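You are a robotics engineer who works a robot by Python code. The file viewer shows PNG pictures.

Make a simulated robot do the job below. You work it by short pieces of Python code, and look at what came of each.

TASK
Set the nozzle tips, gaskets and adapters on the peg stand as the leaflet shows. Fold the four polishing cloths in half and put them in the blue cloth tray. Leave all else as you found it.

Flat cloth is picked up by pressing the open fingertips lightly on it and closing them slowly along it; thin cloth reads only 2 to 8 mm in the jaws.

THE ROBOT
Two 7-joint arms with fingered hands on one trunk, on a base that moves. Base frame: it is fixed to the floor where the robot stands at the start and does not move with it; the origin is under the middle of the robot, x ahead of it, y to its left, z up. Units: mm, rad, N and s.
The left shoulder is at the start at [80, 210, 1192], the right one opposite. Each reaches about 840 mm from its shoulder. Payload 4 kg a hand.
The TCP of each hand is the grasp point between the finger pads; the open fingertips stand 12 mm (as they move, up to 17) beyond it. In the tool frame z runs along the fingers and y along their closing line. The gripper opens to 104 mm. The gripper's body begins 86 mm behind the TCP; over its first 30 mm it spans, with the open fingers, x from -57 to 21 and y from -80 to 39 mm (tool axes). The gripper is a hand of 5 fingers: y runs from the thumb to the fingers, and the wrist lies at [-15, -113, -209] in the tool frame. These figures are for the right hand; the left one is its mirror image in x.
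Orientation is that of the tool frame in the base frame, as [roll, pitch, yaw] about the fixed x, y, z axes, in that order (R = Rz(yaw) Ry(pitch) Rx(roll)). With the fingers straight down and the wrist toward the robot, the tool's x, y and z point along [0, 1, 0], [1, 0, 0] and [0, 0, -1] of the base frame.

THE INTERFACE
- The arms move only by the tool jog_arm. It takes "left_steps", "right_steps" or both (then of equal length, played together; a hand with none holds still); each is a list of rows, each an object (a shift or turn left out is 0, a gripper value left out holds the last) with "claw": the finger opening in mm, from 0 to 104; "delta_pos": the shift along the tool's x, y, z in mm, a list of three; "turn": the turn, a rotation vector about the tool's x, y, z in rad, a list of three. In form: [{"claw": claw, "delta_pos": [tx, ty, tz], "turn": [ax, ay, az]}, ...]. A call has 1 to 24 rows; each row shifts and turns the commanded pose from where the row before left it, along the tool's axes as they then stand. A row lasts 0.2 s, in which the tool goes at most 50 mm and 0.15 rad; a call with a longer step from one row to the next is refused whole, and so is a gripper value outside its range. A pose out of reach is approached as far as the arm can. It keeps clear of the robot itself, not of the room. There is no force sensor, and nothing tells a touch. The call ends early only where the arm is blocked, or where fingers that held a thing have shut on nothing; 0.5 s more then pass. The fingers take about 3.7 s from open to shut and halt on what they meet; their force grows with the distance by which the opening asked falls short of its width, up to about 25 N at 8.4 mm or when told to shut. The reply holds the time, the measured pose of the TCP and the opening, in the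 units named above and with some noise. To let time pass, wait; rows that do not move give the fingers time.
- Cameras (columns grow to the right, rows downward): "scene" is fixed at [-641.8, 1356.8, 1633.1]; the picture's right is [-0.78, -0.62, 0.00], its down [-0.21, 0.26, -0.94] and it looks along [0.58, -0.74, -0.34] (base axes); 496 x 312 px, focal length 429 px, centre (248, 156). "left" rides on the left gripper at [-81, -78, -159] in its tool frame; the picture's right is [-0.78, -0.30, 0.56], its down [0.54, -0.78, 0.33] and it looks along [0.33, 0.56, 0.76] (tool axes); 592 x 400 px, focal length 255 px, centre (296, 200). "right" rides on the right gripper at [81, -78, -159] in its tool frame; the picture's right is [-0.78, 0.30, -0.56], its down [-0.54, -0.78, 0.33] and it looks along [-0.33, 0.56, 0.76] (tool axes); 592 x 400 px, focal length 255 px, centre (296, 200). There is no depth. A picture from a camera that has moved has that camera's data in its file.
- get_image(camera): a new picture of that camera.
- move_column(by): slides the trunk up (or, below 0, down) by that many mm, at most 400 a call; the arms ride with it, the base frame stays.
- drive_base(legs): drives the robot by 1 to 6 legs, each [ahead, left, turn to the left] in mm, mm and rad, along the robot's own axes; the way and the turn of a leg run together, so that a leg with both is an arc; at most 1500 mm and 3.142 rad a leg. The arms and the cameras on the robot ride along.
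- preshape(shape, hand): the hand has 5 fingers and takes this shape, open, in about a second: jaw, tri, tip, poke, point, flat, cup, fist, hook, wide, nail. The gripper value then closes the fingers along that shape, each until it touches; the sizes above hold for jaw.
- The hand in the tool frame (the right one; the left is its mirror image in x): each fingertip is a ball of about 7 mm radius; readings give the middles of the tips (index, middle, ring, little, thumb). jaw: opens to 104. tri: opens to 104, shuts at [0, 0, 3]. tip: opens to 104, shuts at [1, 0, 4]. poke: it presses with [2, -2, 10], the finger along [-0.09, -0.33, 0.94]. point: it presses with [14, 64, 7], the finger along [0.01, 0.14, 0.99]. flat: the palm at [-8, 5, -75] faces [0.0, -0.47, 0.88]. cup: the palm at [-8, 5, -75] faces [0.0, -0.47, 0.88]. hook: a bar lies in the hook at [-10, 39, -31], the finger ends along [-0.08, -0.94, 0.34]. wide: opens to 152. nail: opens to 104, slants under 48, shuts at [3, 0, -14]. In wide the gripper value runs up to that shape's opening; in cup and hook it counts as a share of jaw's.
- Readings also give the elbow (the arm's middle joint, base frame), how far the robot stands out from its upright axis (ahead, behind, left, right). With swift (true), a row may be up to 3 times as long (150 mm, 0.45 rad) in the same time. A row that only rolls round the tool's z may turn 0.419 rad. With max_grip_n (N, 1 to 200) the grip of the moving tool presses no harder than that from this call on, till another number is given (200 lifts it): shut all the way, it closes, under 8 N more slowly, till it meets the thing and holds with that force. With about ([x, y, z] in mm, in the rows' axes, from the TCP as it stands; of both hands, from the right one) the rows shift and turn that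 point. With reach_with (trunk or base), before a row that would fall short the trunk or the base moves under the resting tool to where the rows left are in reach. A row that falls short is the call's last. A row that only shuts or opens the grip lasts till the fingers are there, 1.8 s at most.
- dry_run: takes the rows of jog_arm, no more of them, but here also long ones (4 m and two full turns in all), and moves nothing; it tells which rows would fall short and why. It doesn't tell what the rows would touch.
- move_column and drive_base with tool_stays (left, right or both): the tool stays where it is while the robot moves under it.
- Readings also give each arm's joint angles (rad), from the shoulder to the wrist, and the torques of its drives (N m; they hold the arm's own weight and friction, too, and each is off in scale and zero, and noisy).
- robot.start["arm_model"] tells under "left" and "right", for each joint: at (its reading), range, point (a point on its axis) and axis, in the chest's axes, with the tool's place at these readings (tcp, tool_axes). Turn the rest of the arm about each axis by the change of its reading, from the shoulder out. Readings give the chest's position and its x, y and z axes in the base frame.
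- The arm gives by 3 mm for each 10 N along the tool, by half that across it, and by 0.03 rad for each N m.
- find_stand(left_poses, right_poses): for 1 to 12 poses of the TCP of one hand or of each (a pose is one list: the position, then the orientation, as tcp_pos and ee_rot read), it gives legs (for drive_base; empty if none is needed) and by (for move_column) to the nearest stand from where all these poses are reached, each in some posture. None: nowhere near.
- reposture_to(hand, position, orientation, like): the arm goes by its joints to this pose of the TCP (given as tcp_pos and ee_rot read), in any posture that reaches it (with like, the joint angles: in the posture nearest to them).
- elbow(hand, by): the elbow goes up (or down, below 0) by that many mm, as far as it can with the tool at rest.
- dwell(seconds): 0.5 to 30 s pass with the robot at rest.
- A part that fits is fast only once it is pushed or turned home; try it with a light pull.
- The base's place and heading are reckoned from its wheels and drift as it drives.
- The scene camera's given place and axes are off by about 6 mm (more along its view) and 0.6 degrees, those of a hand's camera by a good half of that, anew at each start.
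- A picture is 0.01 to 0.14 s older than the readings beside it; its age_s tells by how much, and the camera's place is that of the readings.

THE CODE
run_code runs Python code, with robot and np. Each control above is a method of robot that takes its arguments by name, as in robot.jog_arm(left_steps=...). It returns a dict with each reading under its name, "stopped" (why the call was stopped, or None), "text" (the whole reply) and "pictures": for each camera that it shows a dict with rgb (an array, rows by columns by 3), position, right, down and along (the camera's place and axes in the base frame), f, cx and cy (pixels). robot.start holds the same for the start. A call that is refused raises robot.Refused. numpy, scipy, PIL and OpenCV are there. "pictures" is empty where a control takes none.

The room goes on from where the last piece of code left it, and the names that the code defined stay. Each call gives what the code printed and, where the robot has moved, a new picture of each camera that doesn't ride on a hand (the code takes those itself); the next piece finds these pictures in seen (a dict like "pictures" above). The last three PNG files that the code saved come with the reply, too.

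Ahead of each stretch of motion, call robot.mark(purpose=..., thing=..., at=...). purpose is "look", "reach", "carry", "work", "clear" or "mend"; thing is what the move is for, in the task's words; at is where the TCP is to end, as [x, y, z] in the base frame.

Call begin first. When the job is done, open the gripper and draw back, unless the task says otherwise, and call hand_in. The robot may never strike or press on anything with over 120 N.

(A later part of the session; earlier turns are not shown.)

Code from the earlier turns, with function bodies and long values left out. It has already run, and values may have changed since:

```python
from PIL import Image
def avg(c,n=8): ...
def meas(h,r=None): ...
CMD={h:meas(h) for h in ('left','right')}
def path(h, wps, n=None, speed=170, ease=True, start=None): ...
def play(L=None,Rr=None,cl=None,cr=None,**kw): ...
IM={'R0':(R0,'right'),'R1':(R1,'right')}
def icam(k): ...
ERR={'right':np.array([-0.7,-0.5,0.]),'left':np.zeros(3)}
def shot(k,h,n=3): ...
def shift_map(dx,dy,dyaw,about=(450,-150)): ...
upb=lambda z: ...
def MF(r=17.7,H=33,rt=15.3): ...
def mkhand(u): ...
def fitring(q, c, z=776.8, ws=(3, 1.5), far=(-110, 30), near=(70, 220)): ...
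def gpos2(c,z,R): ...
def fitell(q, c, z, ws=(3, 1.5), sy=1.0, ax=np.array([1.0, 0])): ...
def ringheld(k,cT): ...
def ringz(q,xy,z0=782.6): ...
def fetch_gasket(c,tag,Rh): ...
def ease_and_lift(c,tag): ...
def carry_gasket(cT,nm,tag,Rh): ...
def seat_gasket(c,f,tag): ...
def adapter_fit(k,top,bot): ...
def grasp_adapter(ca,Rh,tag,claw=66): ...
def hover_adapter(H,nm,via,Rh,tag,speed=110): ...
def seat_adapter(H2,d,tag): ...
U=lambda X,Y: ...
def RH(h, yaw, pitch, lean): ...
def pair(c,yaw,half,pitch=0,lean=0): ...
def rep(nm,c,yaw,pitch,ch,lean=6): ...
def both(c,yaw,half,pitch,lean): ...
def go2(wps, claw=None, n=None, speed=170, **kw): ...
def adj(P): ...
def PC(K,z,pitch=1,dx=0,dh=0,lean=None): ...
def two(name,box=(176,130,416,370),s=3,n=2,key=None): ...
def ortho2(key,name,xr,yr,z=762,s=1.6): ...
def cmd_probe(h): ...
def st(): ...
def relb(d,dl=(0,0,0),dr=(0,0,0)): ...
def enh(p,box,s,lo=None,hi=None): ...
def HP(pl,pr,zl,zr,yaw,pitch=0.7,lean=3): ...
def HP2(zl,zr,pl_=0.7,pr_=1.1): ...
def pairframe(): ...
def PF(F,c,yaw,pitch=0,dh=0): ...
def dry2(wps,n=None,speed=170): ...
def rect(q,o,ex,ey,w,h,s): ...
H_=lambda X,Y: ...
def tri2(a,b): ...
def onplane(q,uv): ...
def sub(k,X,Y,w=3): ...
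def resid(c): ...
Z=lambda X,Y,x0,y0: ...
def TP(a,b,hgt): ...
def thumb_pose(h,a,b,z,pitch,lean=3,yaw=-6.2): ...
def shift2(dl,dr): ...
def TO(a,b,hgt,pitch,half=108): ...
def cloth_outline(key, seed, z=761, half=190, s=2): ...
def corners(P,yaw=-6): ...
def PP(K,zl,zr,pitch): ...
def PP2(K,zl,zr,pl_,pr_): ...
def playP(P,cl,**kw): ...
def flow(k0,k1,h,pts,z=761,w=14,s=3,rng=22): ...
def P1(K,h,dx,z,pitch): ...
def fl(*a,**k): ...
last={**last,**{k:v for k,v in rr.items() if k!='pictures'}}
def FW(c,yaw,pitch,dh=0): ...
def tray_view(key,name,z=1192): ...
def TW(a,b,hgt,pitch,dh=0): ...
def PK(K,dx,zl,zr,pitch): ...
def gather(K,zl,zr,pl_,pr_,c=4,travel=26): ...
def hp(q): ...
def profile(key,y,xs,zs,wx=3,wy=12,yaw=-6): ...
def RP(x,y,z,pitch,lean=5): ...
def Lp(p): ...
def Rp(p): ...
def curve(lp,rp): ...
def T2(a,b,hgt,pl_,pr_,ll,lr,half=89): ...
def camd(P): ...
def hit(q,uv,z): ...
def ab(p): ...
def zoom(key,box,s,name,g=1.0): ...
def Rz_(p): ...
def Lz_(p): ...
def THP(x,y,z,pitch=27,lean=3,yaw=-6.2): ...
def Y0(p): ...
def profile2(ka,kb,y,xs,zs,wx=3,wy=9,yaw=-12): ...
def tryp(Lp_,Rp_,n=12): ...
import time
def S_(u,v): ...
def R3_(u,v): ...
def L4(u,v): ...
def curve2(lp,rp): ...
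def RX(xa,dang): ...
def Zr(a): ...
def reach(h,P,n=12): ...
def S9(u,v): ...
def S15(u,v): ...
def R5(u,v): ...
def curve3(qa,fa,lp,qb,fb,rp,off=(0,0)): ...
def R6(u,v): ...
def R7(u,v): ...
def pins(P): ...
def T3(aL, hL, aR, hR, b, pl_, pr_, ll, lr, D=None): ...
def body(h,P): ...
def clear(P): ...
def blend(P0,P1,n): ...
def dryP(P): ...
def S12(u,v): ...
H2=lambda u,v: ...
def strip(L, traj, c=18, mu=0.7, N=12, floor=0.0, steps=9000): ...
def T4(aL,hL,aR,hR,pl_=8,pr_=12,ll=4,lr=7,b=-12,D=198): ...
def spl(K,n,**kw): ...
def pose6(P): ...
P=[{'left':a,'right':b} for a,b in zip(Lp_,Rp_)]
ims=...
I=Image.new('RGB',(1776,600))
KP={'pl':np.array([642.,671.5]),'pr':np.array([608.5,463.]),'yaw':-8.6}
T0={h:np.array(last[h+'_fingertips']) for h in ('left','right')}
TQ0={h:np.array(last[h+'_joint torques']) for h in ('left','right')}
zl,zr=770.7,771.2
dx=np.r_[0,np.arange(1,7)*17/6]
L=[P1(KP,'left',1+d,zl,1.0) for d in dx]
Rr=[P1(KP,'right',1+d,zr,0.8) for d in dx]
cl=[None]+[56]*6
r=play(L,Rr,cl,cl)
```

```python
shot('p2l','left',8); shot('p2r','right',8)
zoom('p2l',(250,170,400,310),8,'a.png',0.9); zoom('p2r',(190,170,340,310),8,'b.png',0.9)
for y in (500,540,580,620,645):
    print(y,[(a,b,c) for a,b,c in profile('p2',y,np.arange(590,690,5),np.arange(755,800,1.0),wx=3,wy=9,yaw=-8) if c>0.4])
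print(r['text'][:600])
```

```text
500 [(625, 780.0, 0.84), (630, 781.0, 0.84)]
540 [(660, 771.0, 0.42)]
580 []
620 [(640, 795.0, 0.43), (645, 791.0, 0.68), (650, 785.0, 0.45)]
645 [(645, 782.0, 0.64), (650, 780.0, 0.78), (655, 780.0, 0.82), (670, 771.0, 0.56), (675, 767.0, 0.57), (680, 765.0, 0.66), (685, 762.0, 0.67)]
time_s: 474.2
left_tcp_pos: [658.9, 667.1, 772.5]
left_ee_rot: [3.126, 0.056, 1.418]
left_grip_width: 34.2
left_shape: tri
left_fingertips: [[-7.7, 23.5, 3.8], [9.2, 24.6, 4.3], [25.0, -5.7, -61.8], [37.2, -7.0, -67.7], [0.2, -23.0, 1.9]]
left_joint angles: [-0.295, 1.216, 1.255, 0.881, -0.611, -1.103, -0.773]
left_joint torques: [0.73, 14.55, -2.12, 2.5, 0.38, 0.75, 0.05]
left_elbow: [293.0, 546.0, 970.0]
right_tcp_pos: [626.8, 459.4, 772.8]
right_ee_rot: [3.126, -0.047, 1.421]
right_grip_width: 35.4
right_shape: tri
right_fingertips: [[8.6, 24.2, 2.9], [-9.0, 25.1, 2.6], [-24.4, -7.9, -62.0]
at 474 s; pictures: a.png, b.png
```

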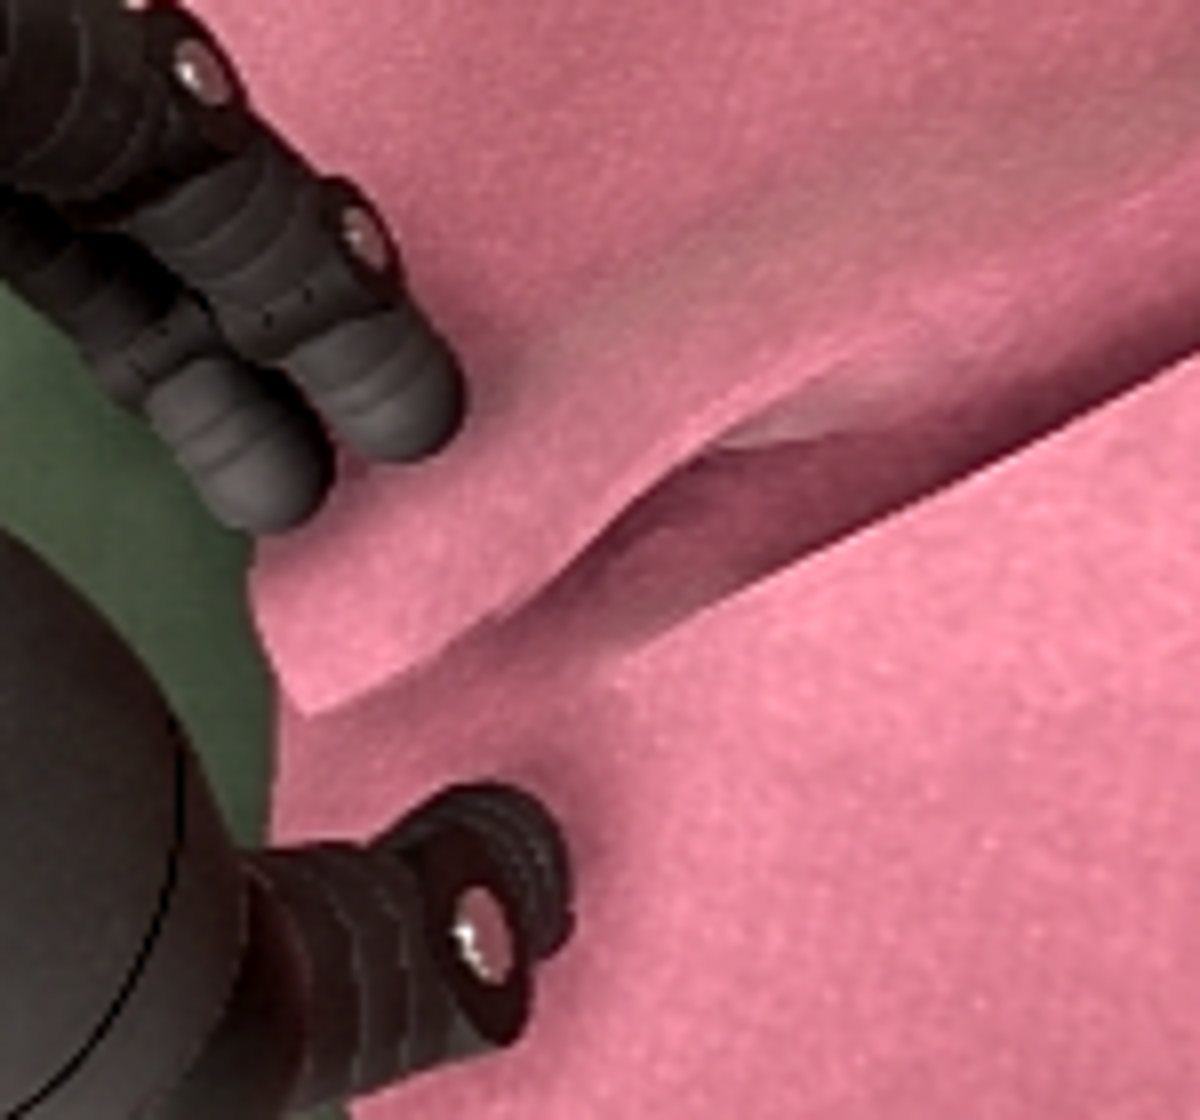

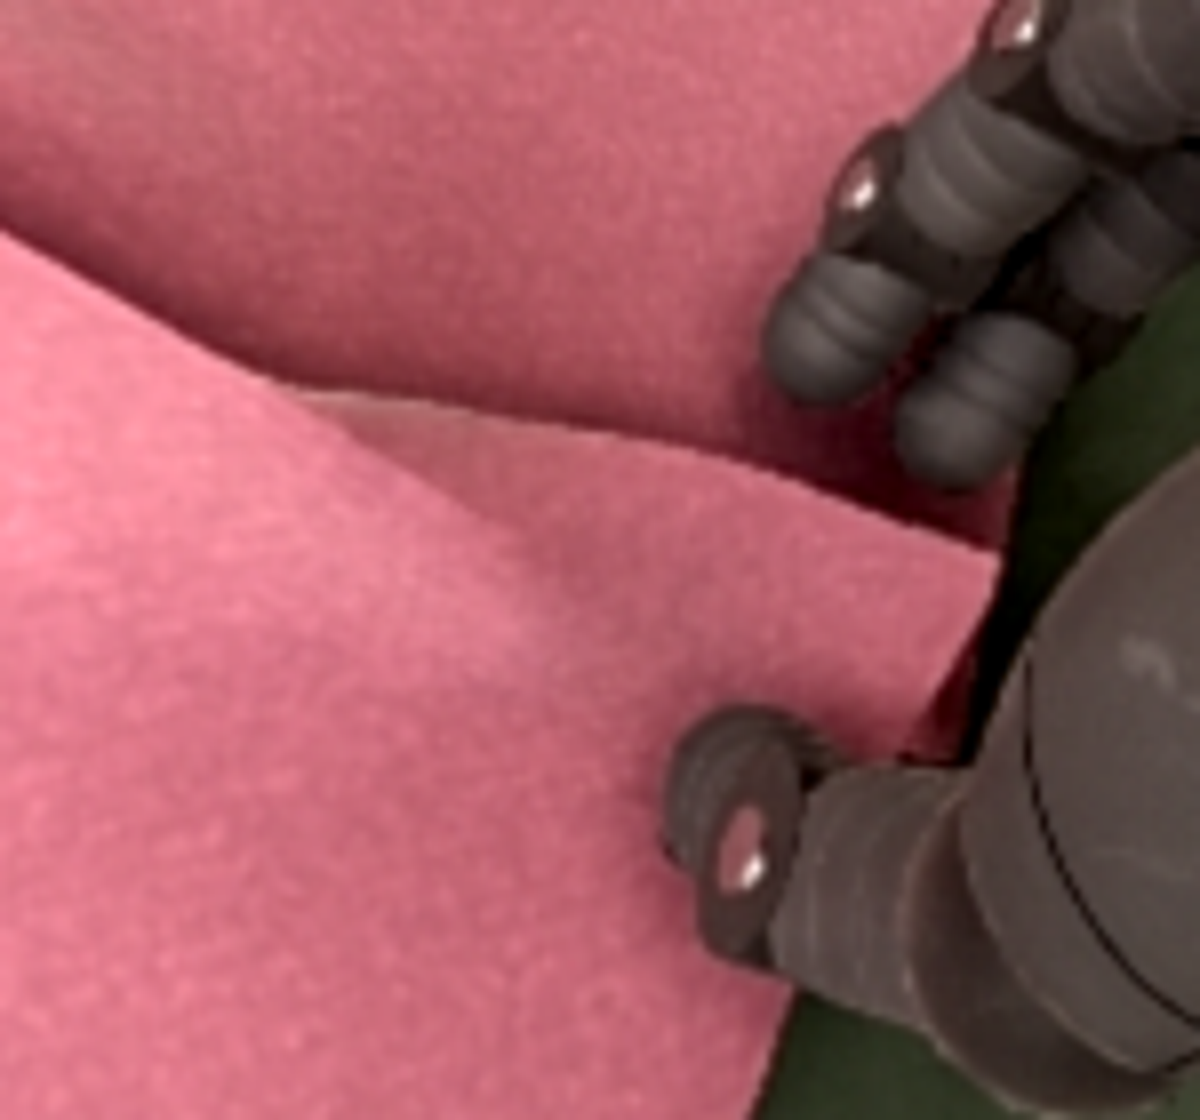

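```python
dx=17+np.r_[np.arange(1,6)*14/5,14]
L=[P1(KP,'left',1+d,zl+0.1,1.0) for d in dx]; Rr=[P1(KP,'right',1+d,zr+0.1,0.9) for d in dx]
cl=[0]*6
r=play(L,Rr,cl,cl); st()
for h in ('left','right'): print(h,(meas(h)[0]-CMD[h][0]-ERR[h]).round(1))
shot('p3l','left',5); shot('p3r','right',5)
two('b.png',box=(200,170,380,330),s=4.5,n=4)
ortho2('p3','a.png',(480,800),(390,750),z=760,s=2.2)
```

```text
left tcp [672.1 665.1 773.3] err [-0.83 -1.6   1.6 ] roterr(mrad) [-4.  0. -2.] grip 14.2 elbow [299.0, 556.0, 975.0]
right tcp [640.2 457.6 774.1] err [ 0.15 -1.13  2.9 ] roterr(mrad) [ 3. -5.  0.] grip 13.3 elbow [326.0, 221.9, 1031.0]
t 476.0 stopped None chest [-46.5, 437.8, 1080.0]
left [-0.8 -1.6  1.6] [[680.4, 654.4, 770.5], [682.8, 672.5, 771.8], [665.9, 664.1, 773.2]] [[-9.1, 9.8, 3.5], [9.0, 9.4, 1.2], [-1.9, -6.0, 0.1]]
right [ 0.1 -1.1  2.9] [[652.8, 463.8, 772.3], [649.4, 447.2, 771.7], [636.2, 459.8, 773.9]] [[7.9, 11.5, 2.5], [-9.0, 10.6, 2.1], [1.6, -4.3, 0.2]]
left [-1.5 -1.6  2.5]
right [ 0.1 -0.6  2.8]
at 476 s; pictures: scene, b.png, a.png
```

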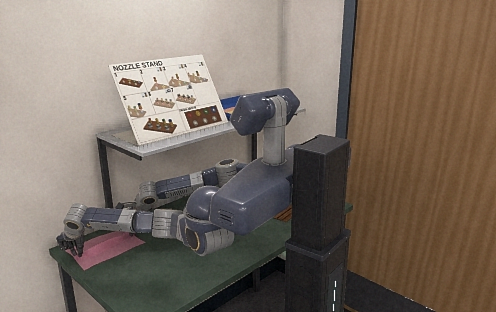

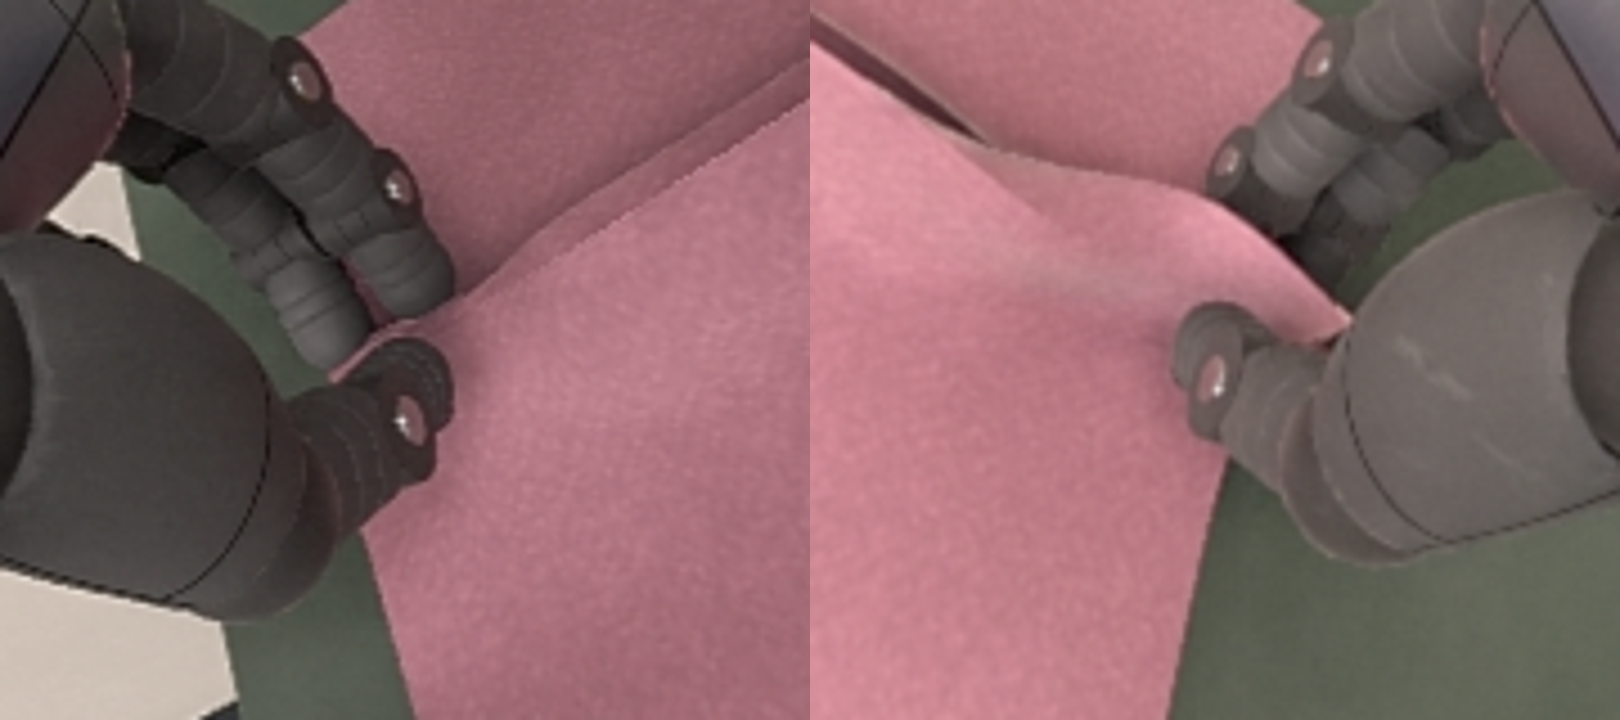

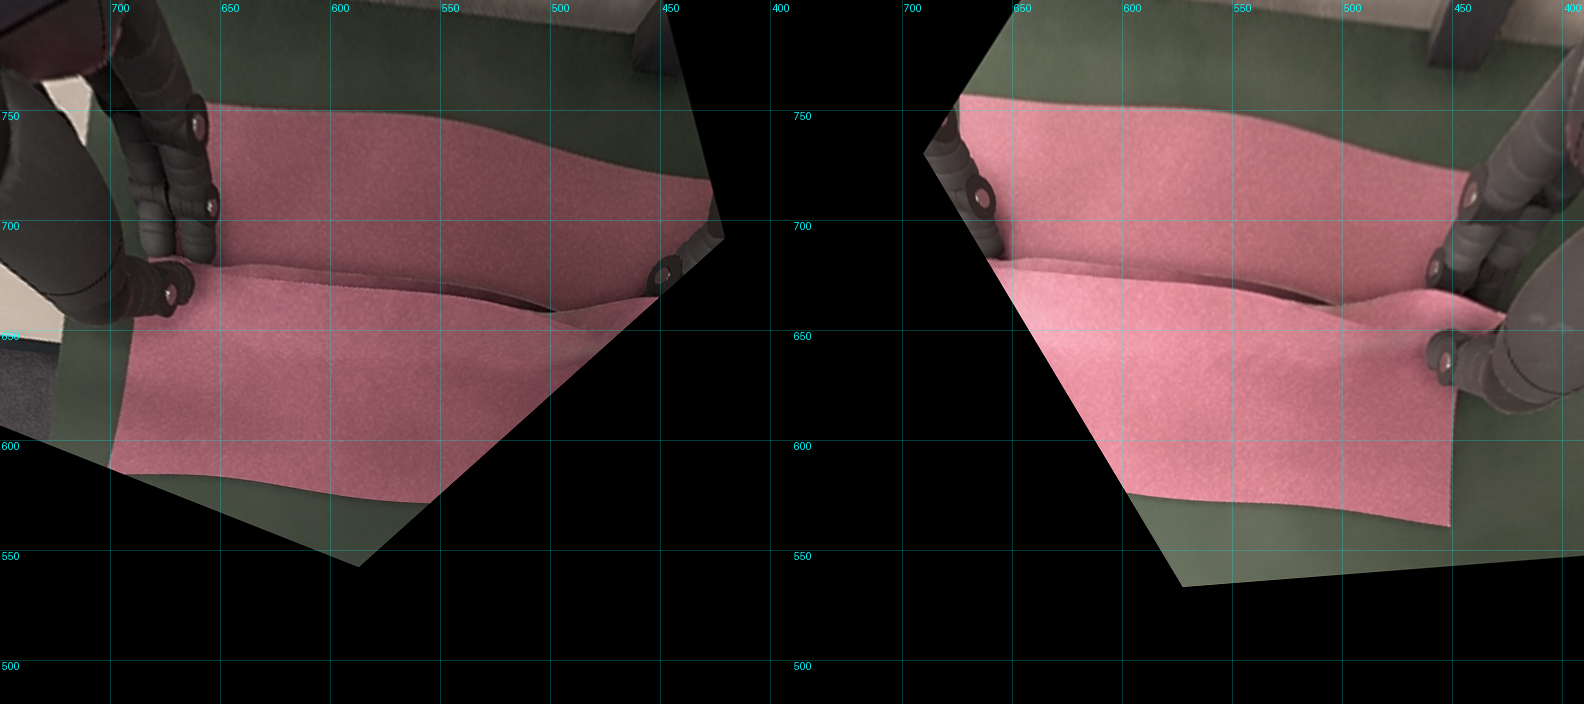

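```python
P=[relb(np.array([-0.15*dz,0,dz])) for dz in (1.5,3.5,6,10,17,26,33,36)]
robot.mark(purpose='work',thing='pink polishing cloth',at=P[-1]['right'][0].round().tolist())
r=playP(P,None); st()
shot('p4l','left',4); shot('p4r','right',4)
two('b.png',box=(130,130,400,400),s=3,n=3)
p=avg('scene',6); Image.fromarray((255*(p['rgb']/255.)**0.8).astype(np.uint8)).crop((50,185,170,290)).resize((1080,945),Image.BICUBIC).save('c.png')
```

```text
left tcp [667.9 665.9 808.1] err [ 0.37 -0.8   0.4 ] roterr(mrad) [-4. -2. -2.] grip 8.1 elbow [301.0, 547.0, 989.0]
right tcp [635.2 457.6 807.9] err [ 0.55 -1.13  0.7 ] roterr(mrad) [ 1. -4.  0.] grip 8.7 elbow [328.0, 213.0, 1047.0]
t 478.1 stopped None chest [-45.0, 438.1, 1080.3]
left [ 0.4 -0.8  0.4] [[675.7, 655.5, 805.9], [677.9, 673.3, 805.7], [663.0, 665.5, 807.2]] [[-9.0, 9.2, 2.9], [9.0, 8.7, 2.1], [-1.1, -4.8, 0.9]]
right [ 0.5 -1.1  0.7] [[648.1, 463.4, 805.1], [643.6, 447.6, 804.1], [630.2, 459.7, 807.1]] [[7.5, 11.8, 3.4], [-8.8, 9.7, 3.5], [1.3, -5.3, 0.8]]
at 478 s; pictures: scene, b.png, c.png
```

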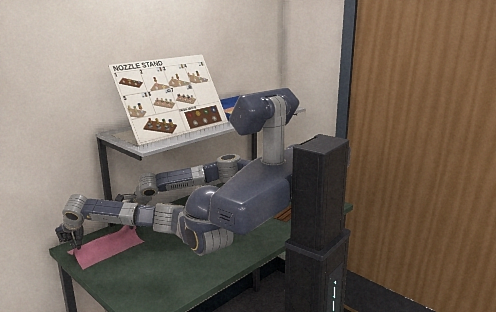

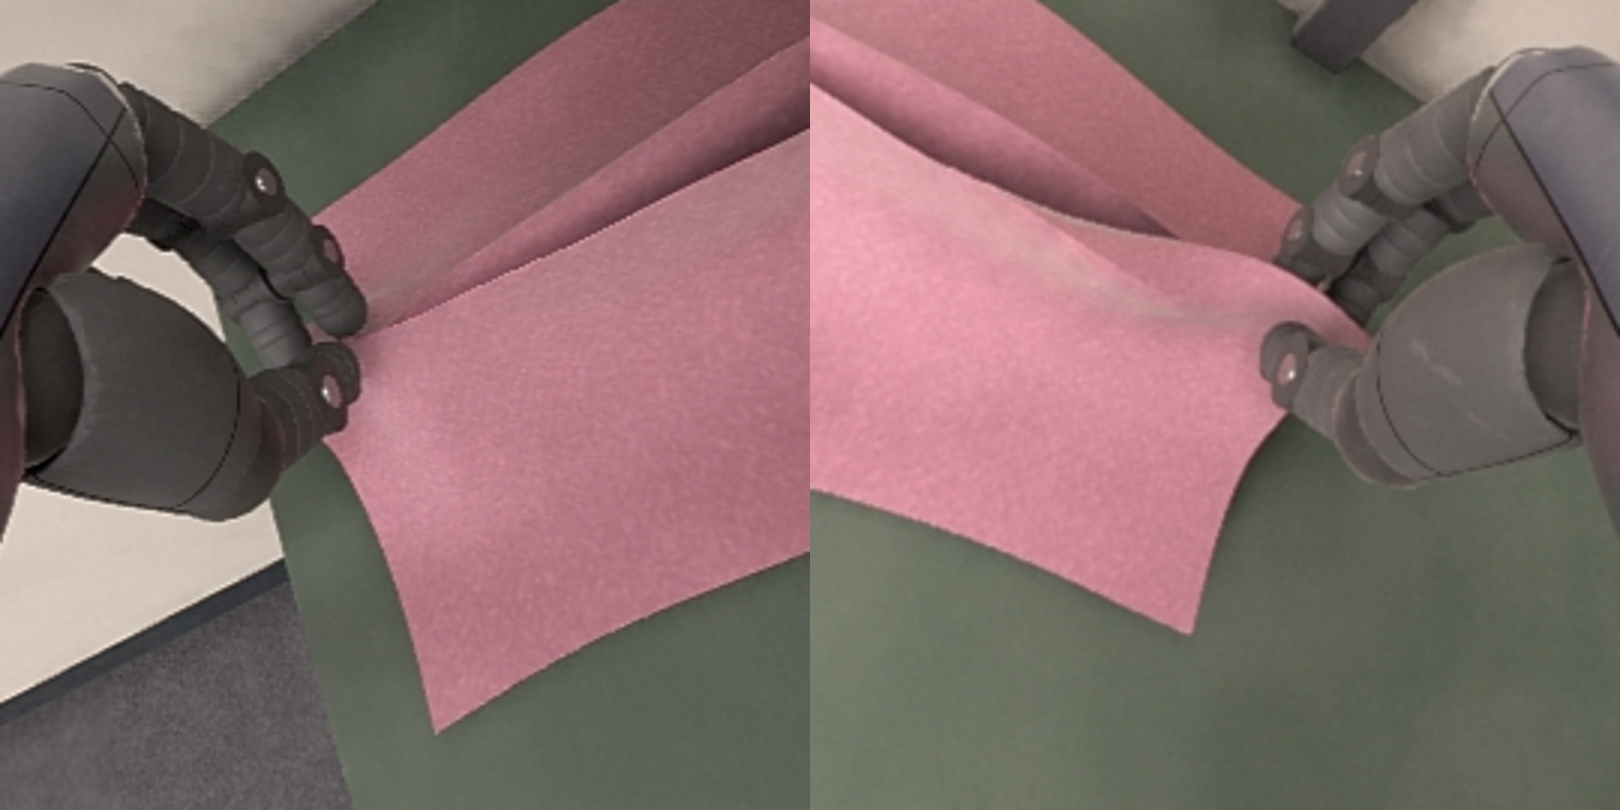

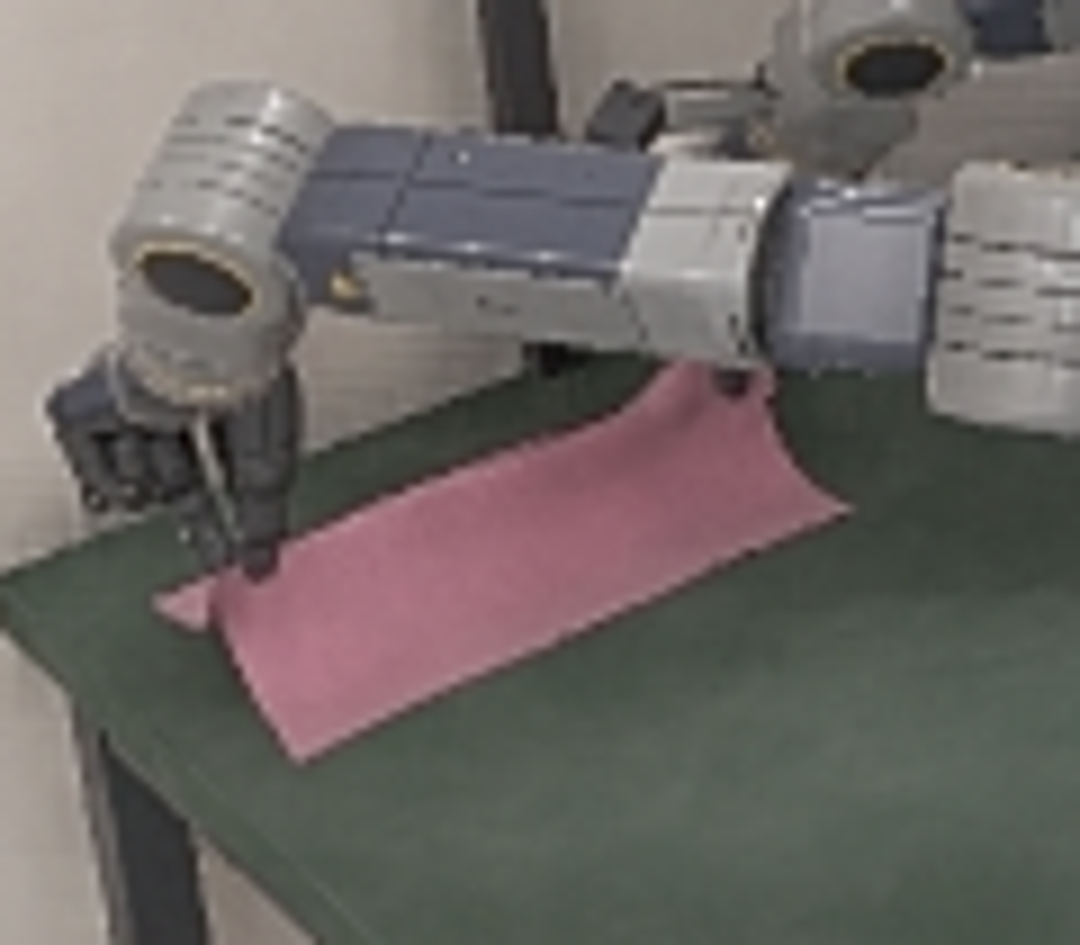

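```python
F=pairframe(); F['p0']=1; print(F['yaw'],F['c'])
W=[FW([636,560,840],-8.6,7,0.5),FW([585,553,869],-8,13,1),FW([480,540,886],-7,15,1),FW([385,527,918],-6,15,1),FW([338,520,943],-6,15,1)]
ok=dry2(W,12)
if ok:
    robot.mark(purpose='carry',thing='pink polishing cloth',at=W[-1]['right'][0].round().tolist())
    r=go2(W,None,12); st(); print(r['stands out'])
    time.sleep(0.8)
    two('b.png',box=(0,40,420,400),s=1.9,key='p5')
    p=avg('scene',6); Image.fromarray((255*(p['rgb']/255.)**0.8).astype(np.uint8)).crop((90,160,250,300)).resize((1120,980),Image.BICUBIC).save('c.png')
```

```text
-8.983907967680148 [651.09 562.71 807.45]
12 every row is in reach

left tcp [507.  646.1 883.7] err [157.89  20.4  -59.3 ] roterr(mrad) [ -1.   7. -25.] grip 0.0 elbow [214.0, 439.0, 963.0]
right tcp [480.6 434.2 883.9] err [153.71  19.9  -59.1 ] roterr(mrad) [  4.   6. -22.] grip 8.7 elbow [313.0, 129.0, 1097.0]
t 480.0 stopped stopped in row 7 (left hand): the held thing left the tool; the commanded pose is now the measured one chest [-45.4, 437.6, 1080.8]
time_s: 480.0
left_tcp_pos: [507.0, 646.1, 883.7]
left_ee_rot: [2.886, 0.054, 1.434]
left_grip_width: 0.0
left_shape: tri
left_fingertips: [[-9.0, 4.7, 3.7], [8.9, 4.4, 4.0], [24.2, -7.1, -60.4], [35.8, -7.4, -64.8], [-0.8, -2.9, 1.9]]
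left_joint angles: [-0.773, 1.18, 1.37, 1.897, -0.419, -1.485, -1.04]
left_joint torques: [0.8, 10.34, -3.84, 1.8, 0.84, 0.47, 0.05]
left_elbow: [214.0, 439.0, 963.0]
right_tcp_pos: [480.6, 434.2, 883.9]
right_ee_rot: [2.888, -0.052, 1.464]
right_grip_width: 8.7
right_shape: tri
right_fingertips: [[7.5, 11.8, 3.4], [-8.8, 9.7, 3.5], [-25.1, -4.7, -64.7], [-36.6, -5.1, -70.5], [1.3, -5.3, 0.8]]
right_joint angles: [0.258, 1.618, -1.693, 1.773, 0.684, -1.489, 1.738]
right_joint torques: [-0.5, 8.15, 6.51, -0.66, -1.41, -0.24, 0.06]
right_elbow: [313.0, 129.0, 1097.0]
left joints allow a turn about the tool's z of: [0.873, -1.047]
right joints allow a turn about the tool's z of: [1.745, -1.047]
trunk travel left (down, up): [-456.0, 384.0]
robot x, y, heading: [-50.8, 443.1, -0.004]
stands out: [590.0, 270.0, 310.0, 370.0]
chest position: [-45.4, 437.6, 1080.8]
chest axes: [[1.0, -0.0073, -0.0035], [0.0073, 1.0, 0.0001], [0.0035, -0.0001, 1.0]]
stopped in row 7 (left hand): the held thing left the tool; the commanded pose is now the measured one
left [157.9  20.4 -59.3] [[511.2, 636.3, 881.8], [513.4, 654.0, 880.5], [504.6, 645.5, 881.2]] [[-9.0, 4.7, 3.7], [8.9, 4.4, 4.0], [-0.8, -2.9, 1.9]]
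right [153.7  19.9 -59.1] [[493.6, 440.4, 884.0], [489.9, 424.4, 882.5], [475.8, 436.1, 881.9]] [[7.5, 11.8, 3.4], [-8.8, 9.7, 3.5], [1.3, -5.3, 0.8]]
[590.0, 270.0, 310.0, 370.0]
at 481 s; pictures: scene, b.png, c.png
```

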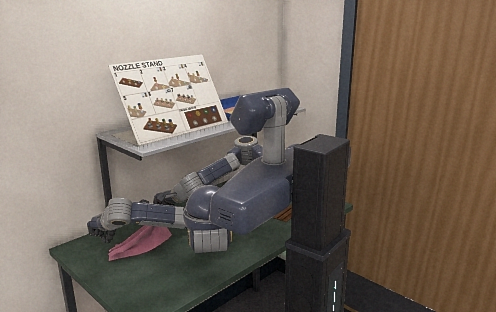

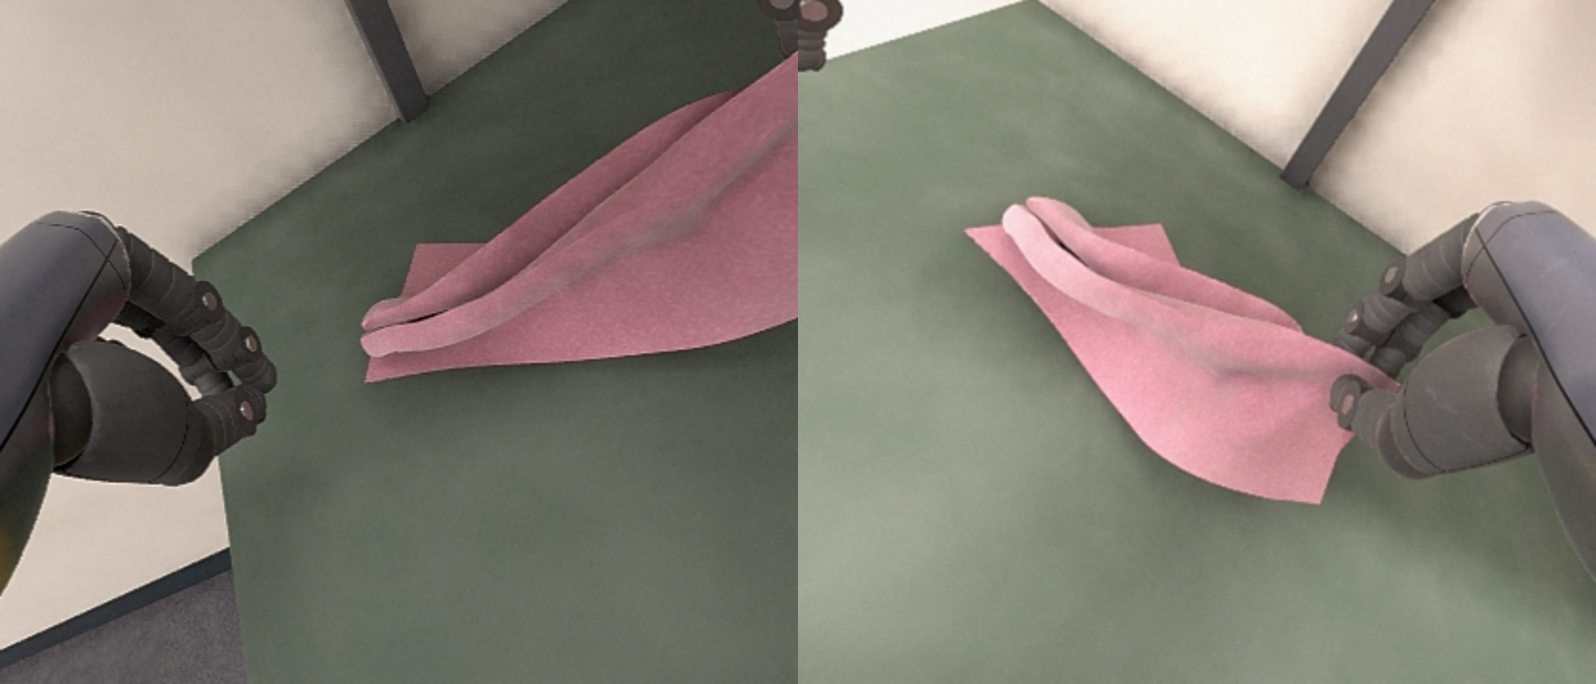

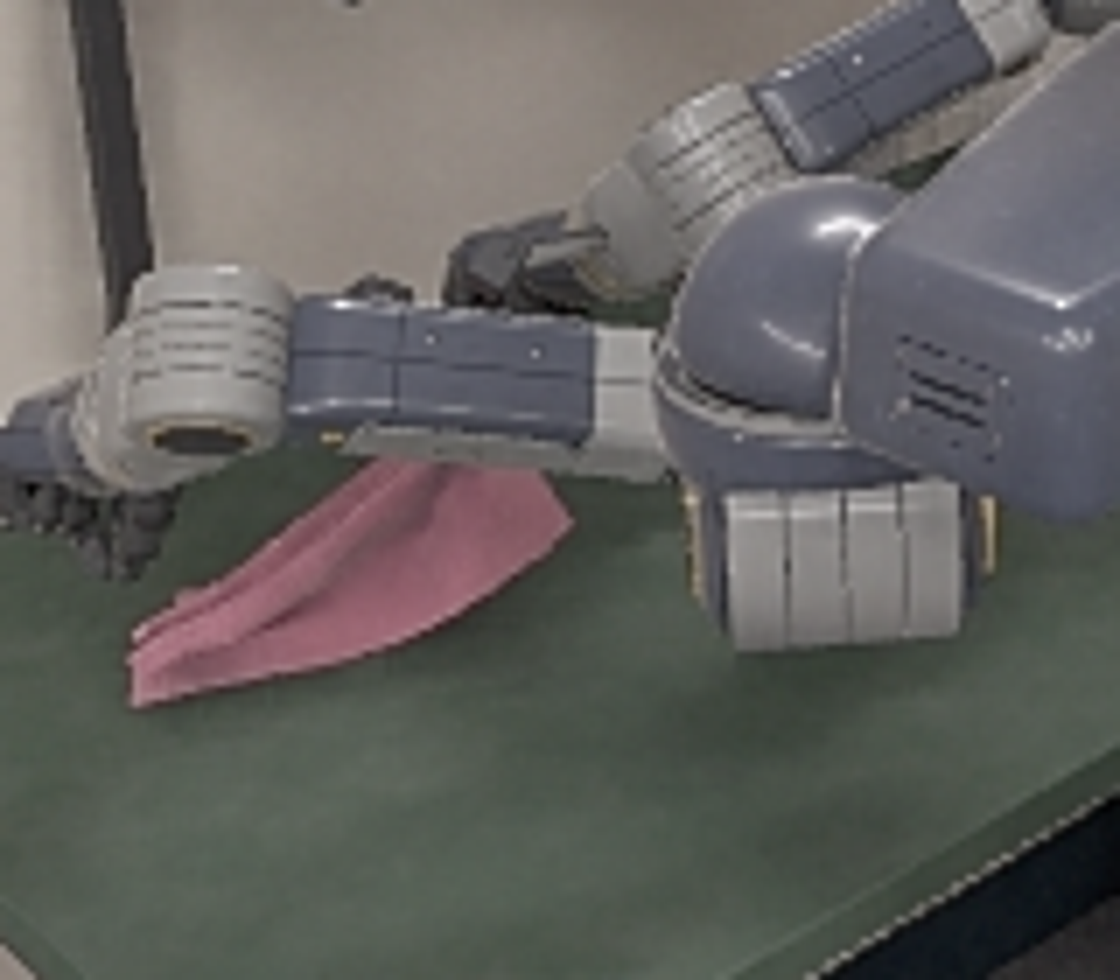

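```python
for h in ('left','right'):
    CMD[h]=(cmd_probe(h)+0.3,meas(h)[1]); ERR[h]=np.zeros(3); print(h,CMD[h][0].round(1),meas(h)[0])
shot('p5l','left',8); shot('p5r','right',8)
zoom('p5l',(340,130,520,270),7,'a.png',0.9); zoom('p5r',(70,120,250,260),7,'b.png',0.9)
ortho2('p5','c.png',(430,720),(400,700),z=761,s=2.6)
print(icam('p5l')['position'],icam('p5r')['position'])
```

```text
left [506.5 646.7 884.9] [507.  646.1 883.7]
right [480.6 434.8 884.6] [480.6 434.2 883.9]
[ 383.56  588.45 1018.69] [ 370.19  519.27 1021.41]
at 481 s; pictures: scene, a.png, b.png, c.png
```

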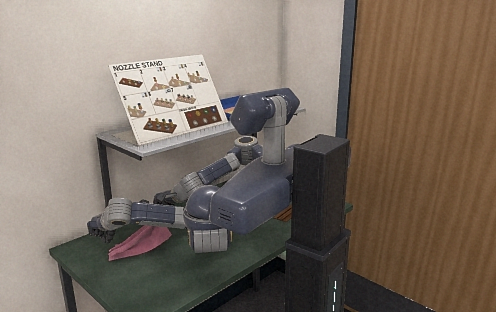

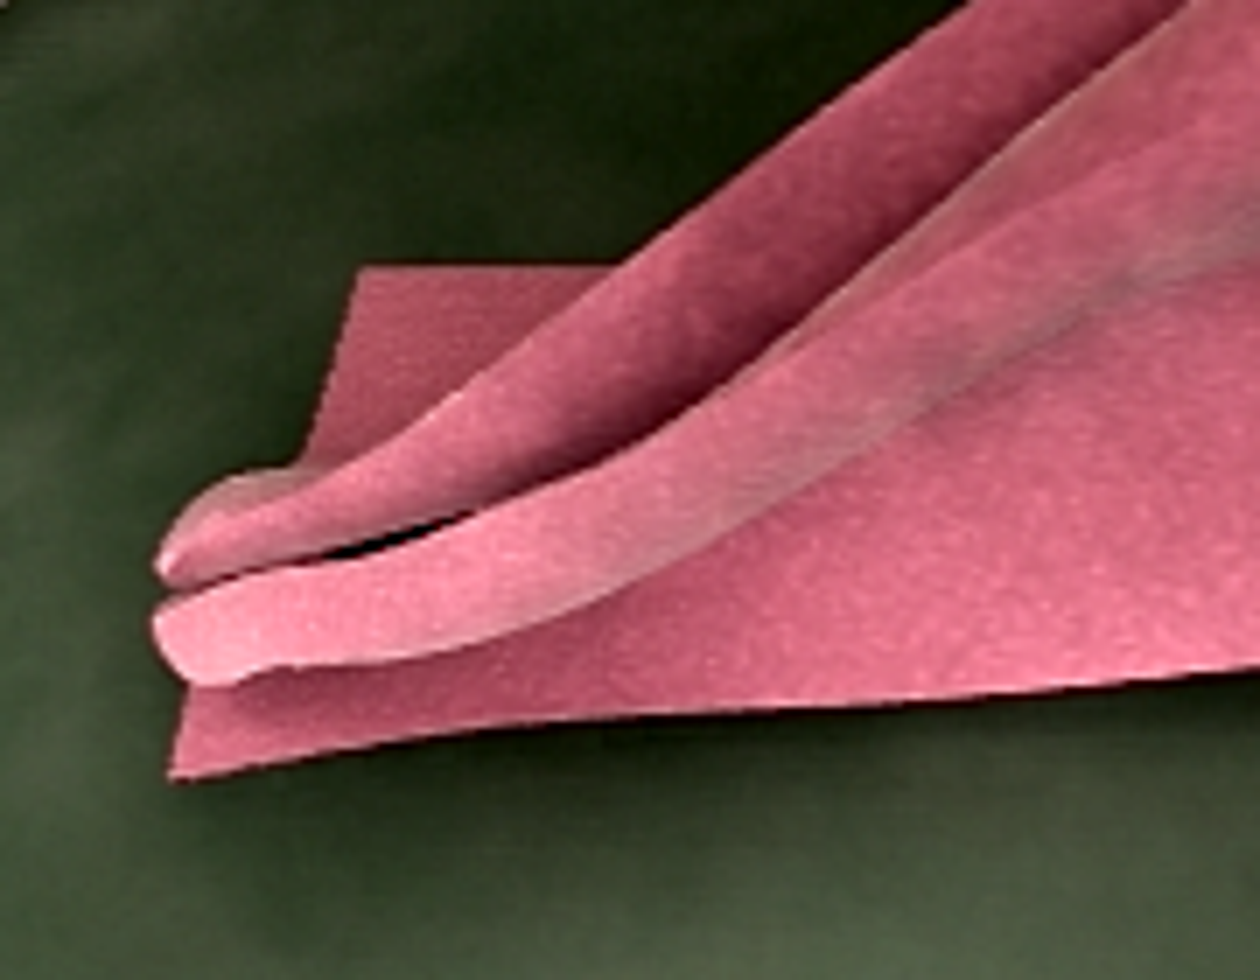

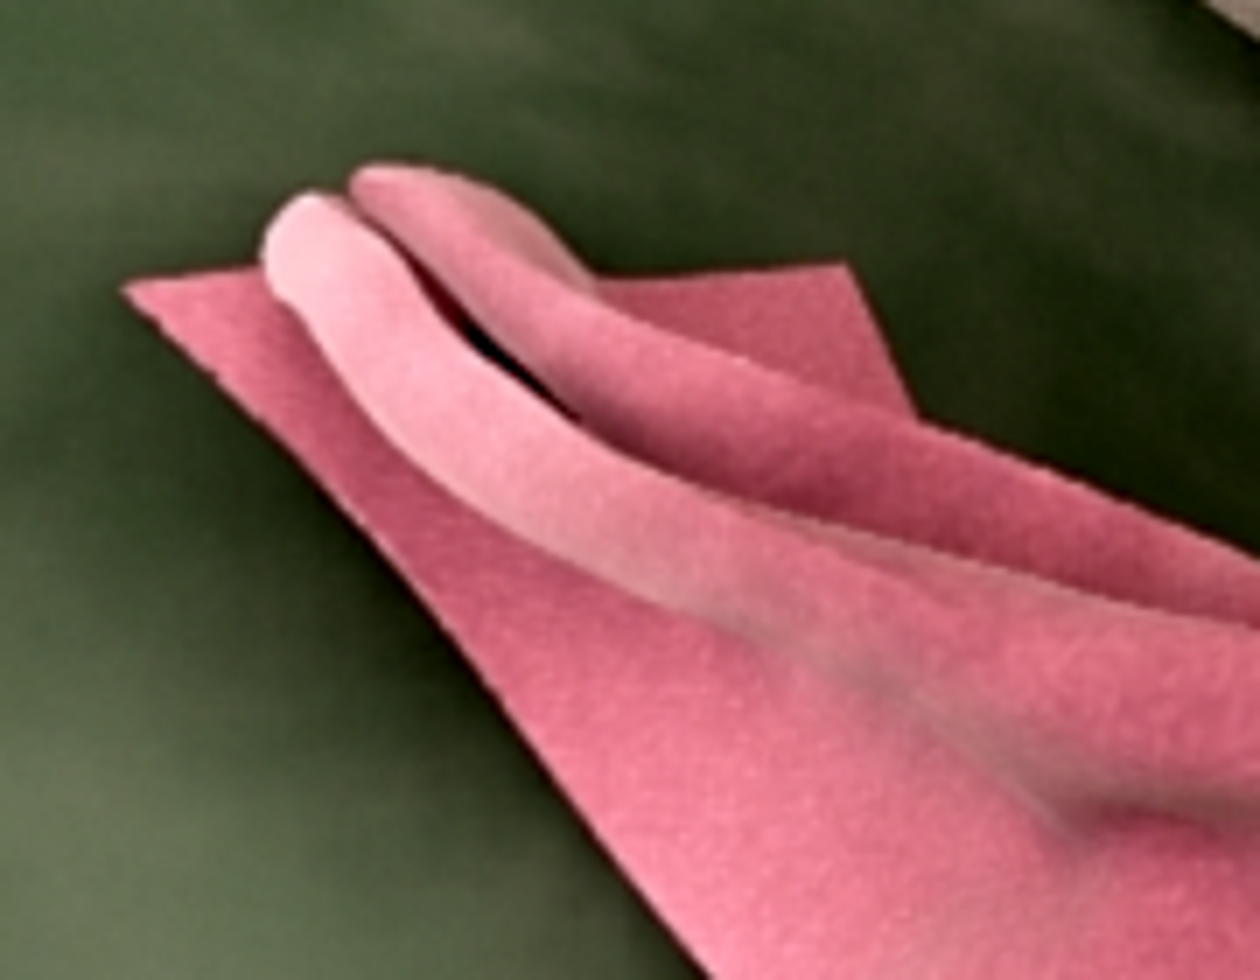

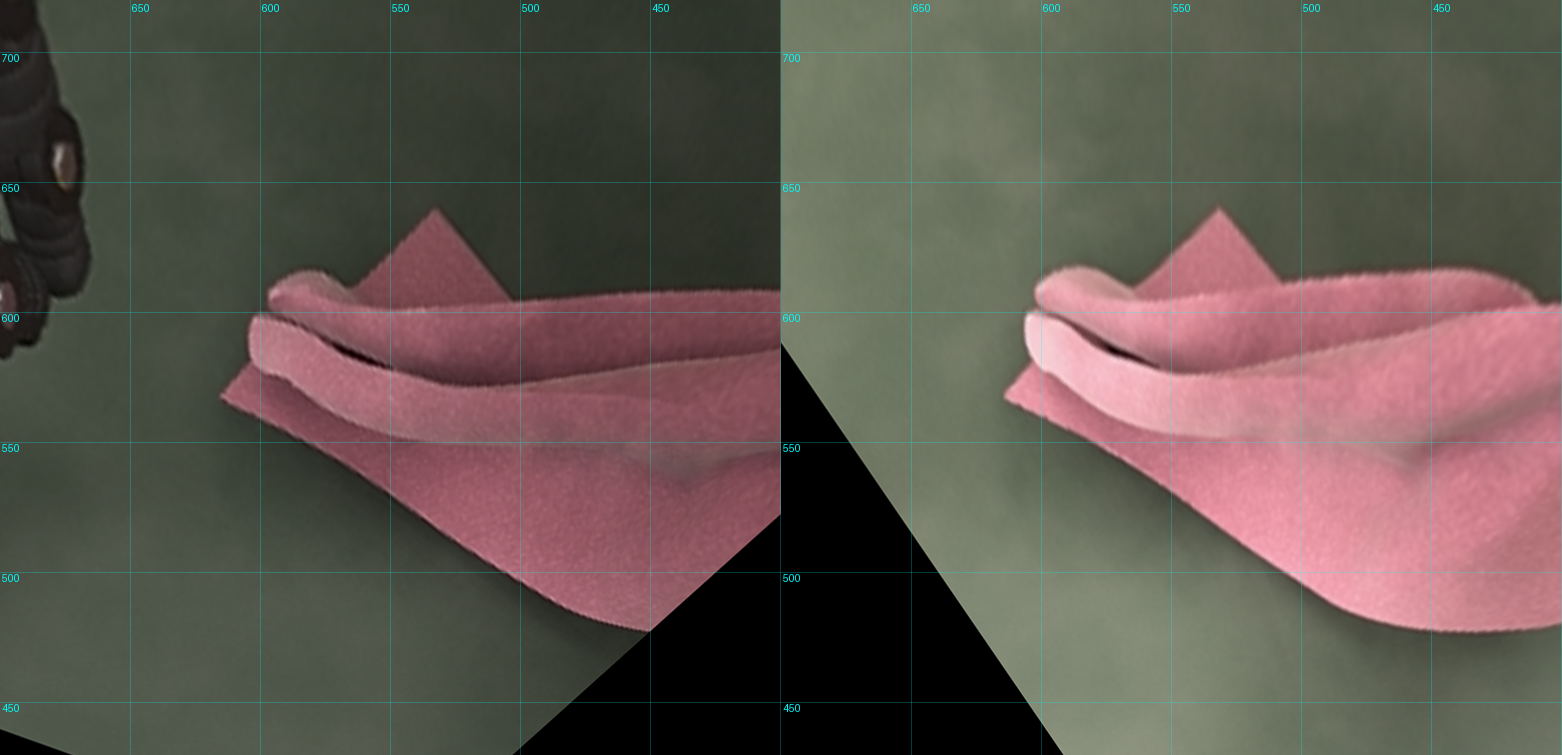

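```python
W=[{'left':(np.array([470.,690,890]),RH('left',-6,14,14)),'right':(np.array([425.,462,895]),RH('right',-5,16,3))},
   {'left':(np.array([425.,745,895]),RH('left',-6,13,30)),'right':(np.array([385.,540,985]),RH('right',-2,18,3))},
   {'left':(np.array([405.,770,895]),RH('left',-6,12,48)),'right':(np.array([400.,600,1140]),RH('right',0,22,3))}]
ok=dry2(W,15)
L=path('left',[w['left'] for w in W],15); Rr=path('right',[w['right'] for w in W],15)
print([clear({'left':a,'right':b})[0] for a,b in zip(L,Rr)])
print([(b[0]+b[1]@[-15,-113,-209]).round().tolist() for b in Rr[:9]])
if ok:
    robot.mark(purpose='mend',thing='pink polishing cloth',at=[400,600,1140])
    r=play(L,Rr,50,None); st(); time.sleep(2.0)
    shot('p6l','left',3); shot('p6r','right',3)
    ims=[Image.fromarray((255*(IM['p6'+k][0]['rgb']/255.)**0.8).astype(np.uint8)).resize((1184,800),Image.BICUBIC) for k in 'lr']
    ims[0].save('a.png'); ims[1].save('b.png')
    p=avg('scene',8); Image.fromarray((255*(p['rgb']/255.)**0.8).astype(np.uint8)).crop((80,110,250,290)).resize((1020,1080),Image.BICUBIC).save('c.png')
```

```text
15 every row is in reach

[31, 45, 61, 73, 81, 90, 101, 115, 129, 146, 166, 187, 211, 229, 238]
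[[307.0, 431.0, 1057.0], [286.0, 437.0, 1058.0], [262.0, 448.0, 1062.0], [247.0, 460.0, 1070.0], [234.0, 476.0, 1086.0], [223.0, 493.0, 1106.0], [215.0, 509.0, 1128.0], [212.0, 521.0, 1150.0], [211.0, 533.0, 1170.0]]
left tcp [405.1 769.1 893.9] err [ 0.1 -0.9 -1.1] roterr(mrad) [5. 1. 3.] grip 49.3 elbow [107.0, 779.0, 821.0]
right tcp [ 398.8  599.  1139.4] err [-1.2 -1.  -0.6] roterr(mrad) [ 1. -2. -3.] grip 8.7 elbow [302.0, 306.0, 1180.0]
t 488.1 stopped None chest [-46.6, 439.3, 1080.7]
left [ 0.1 -0.9 -1.1] [[434.2, 757.2, 904.4], [438.2, 768.9, 891.7], [373.3, 769.8, 884.6]] [[-8.9, 31.7, 3.8], [8.8, 31.8, 3.7], [0.2, -32.9, 3.6]]
right [-1.2 -1.  -0.6] [[410.9, 606.6, 1141.1], [409.3, 590.4, 1139.4], [395.9, 600.7, 1136.6]] [[7.5, 11.8, 3.4], [-8.8, 9.7, 3.5], [1.6, -3.7, 1.6]]
at 491 s; pictures: scene, a.png, b.png, c.png
```

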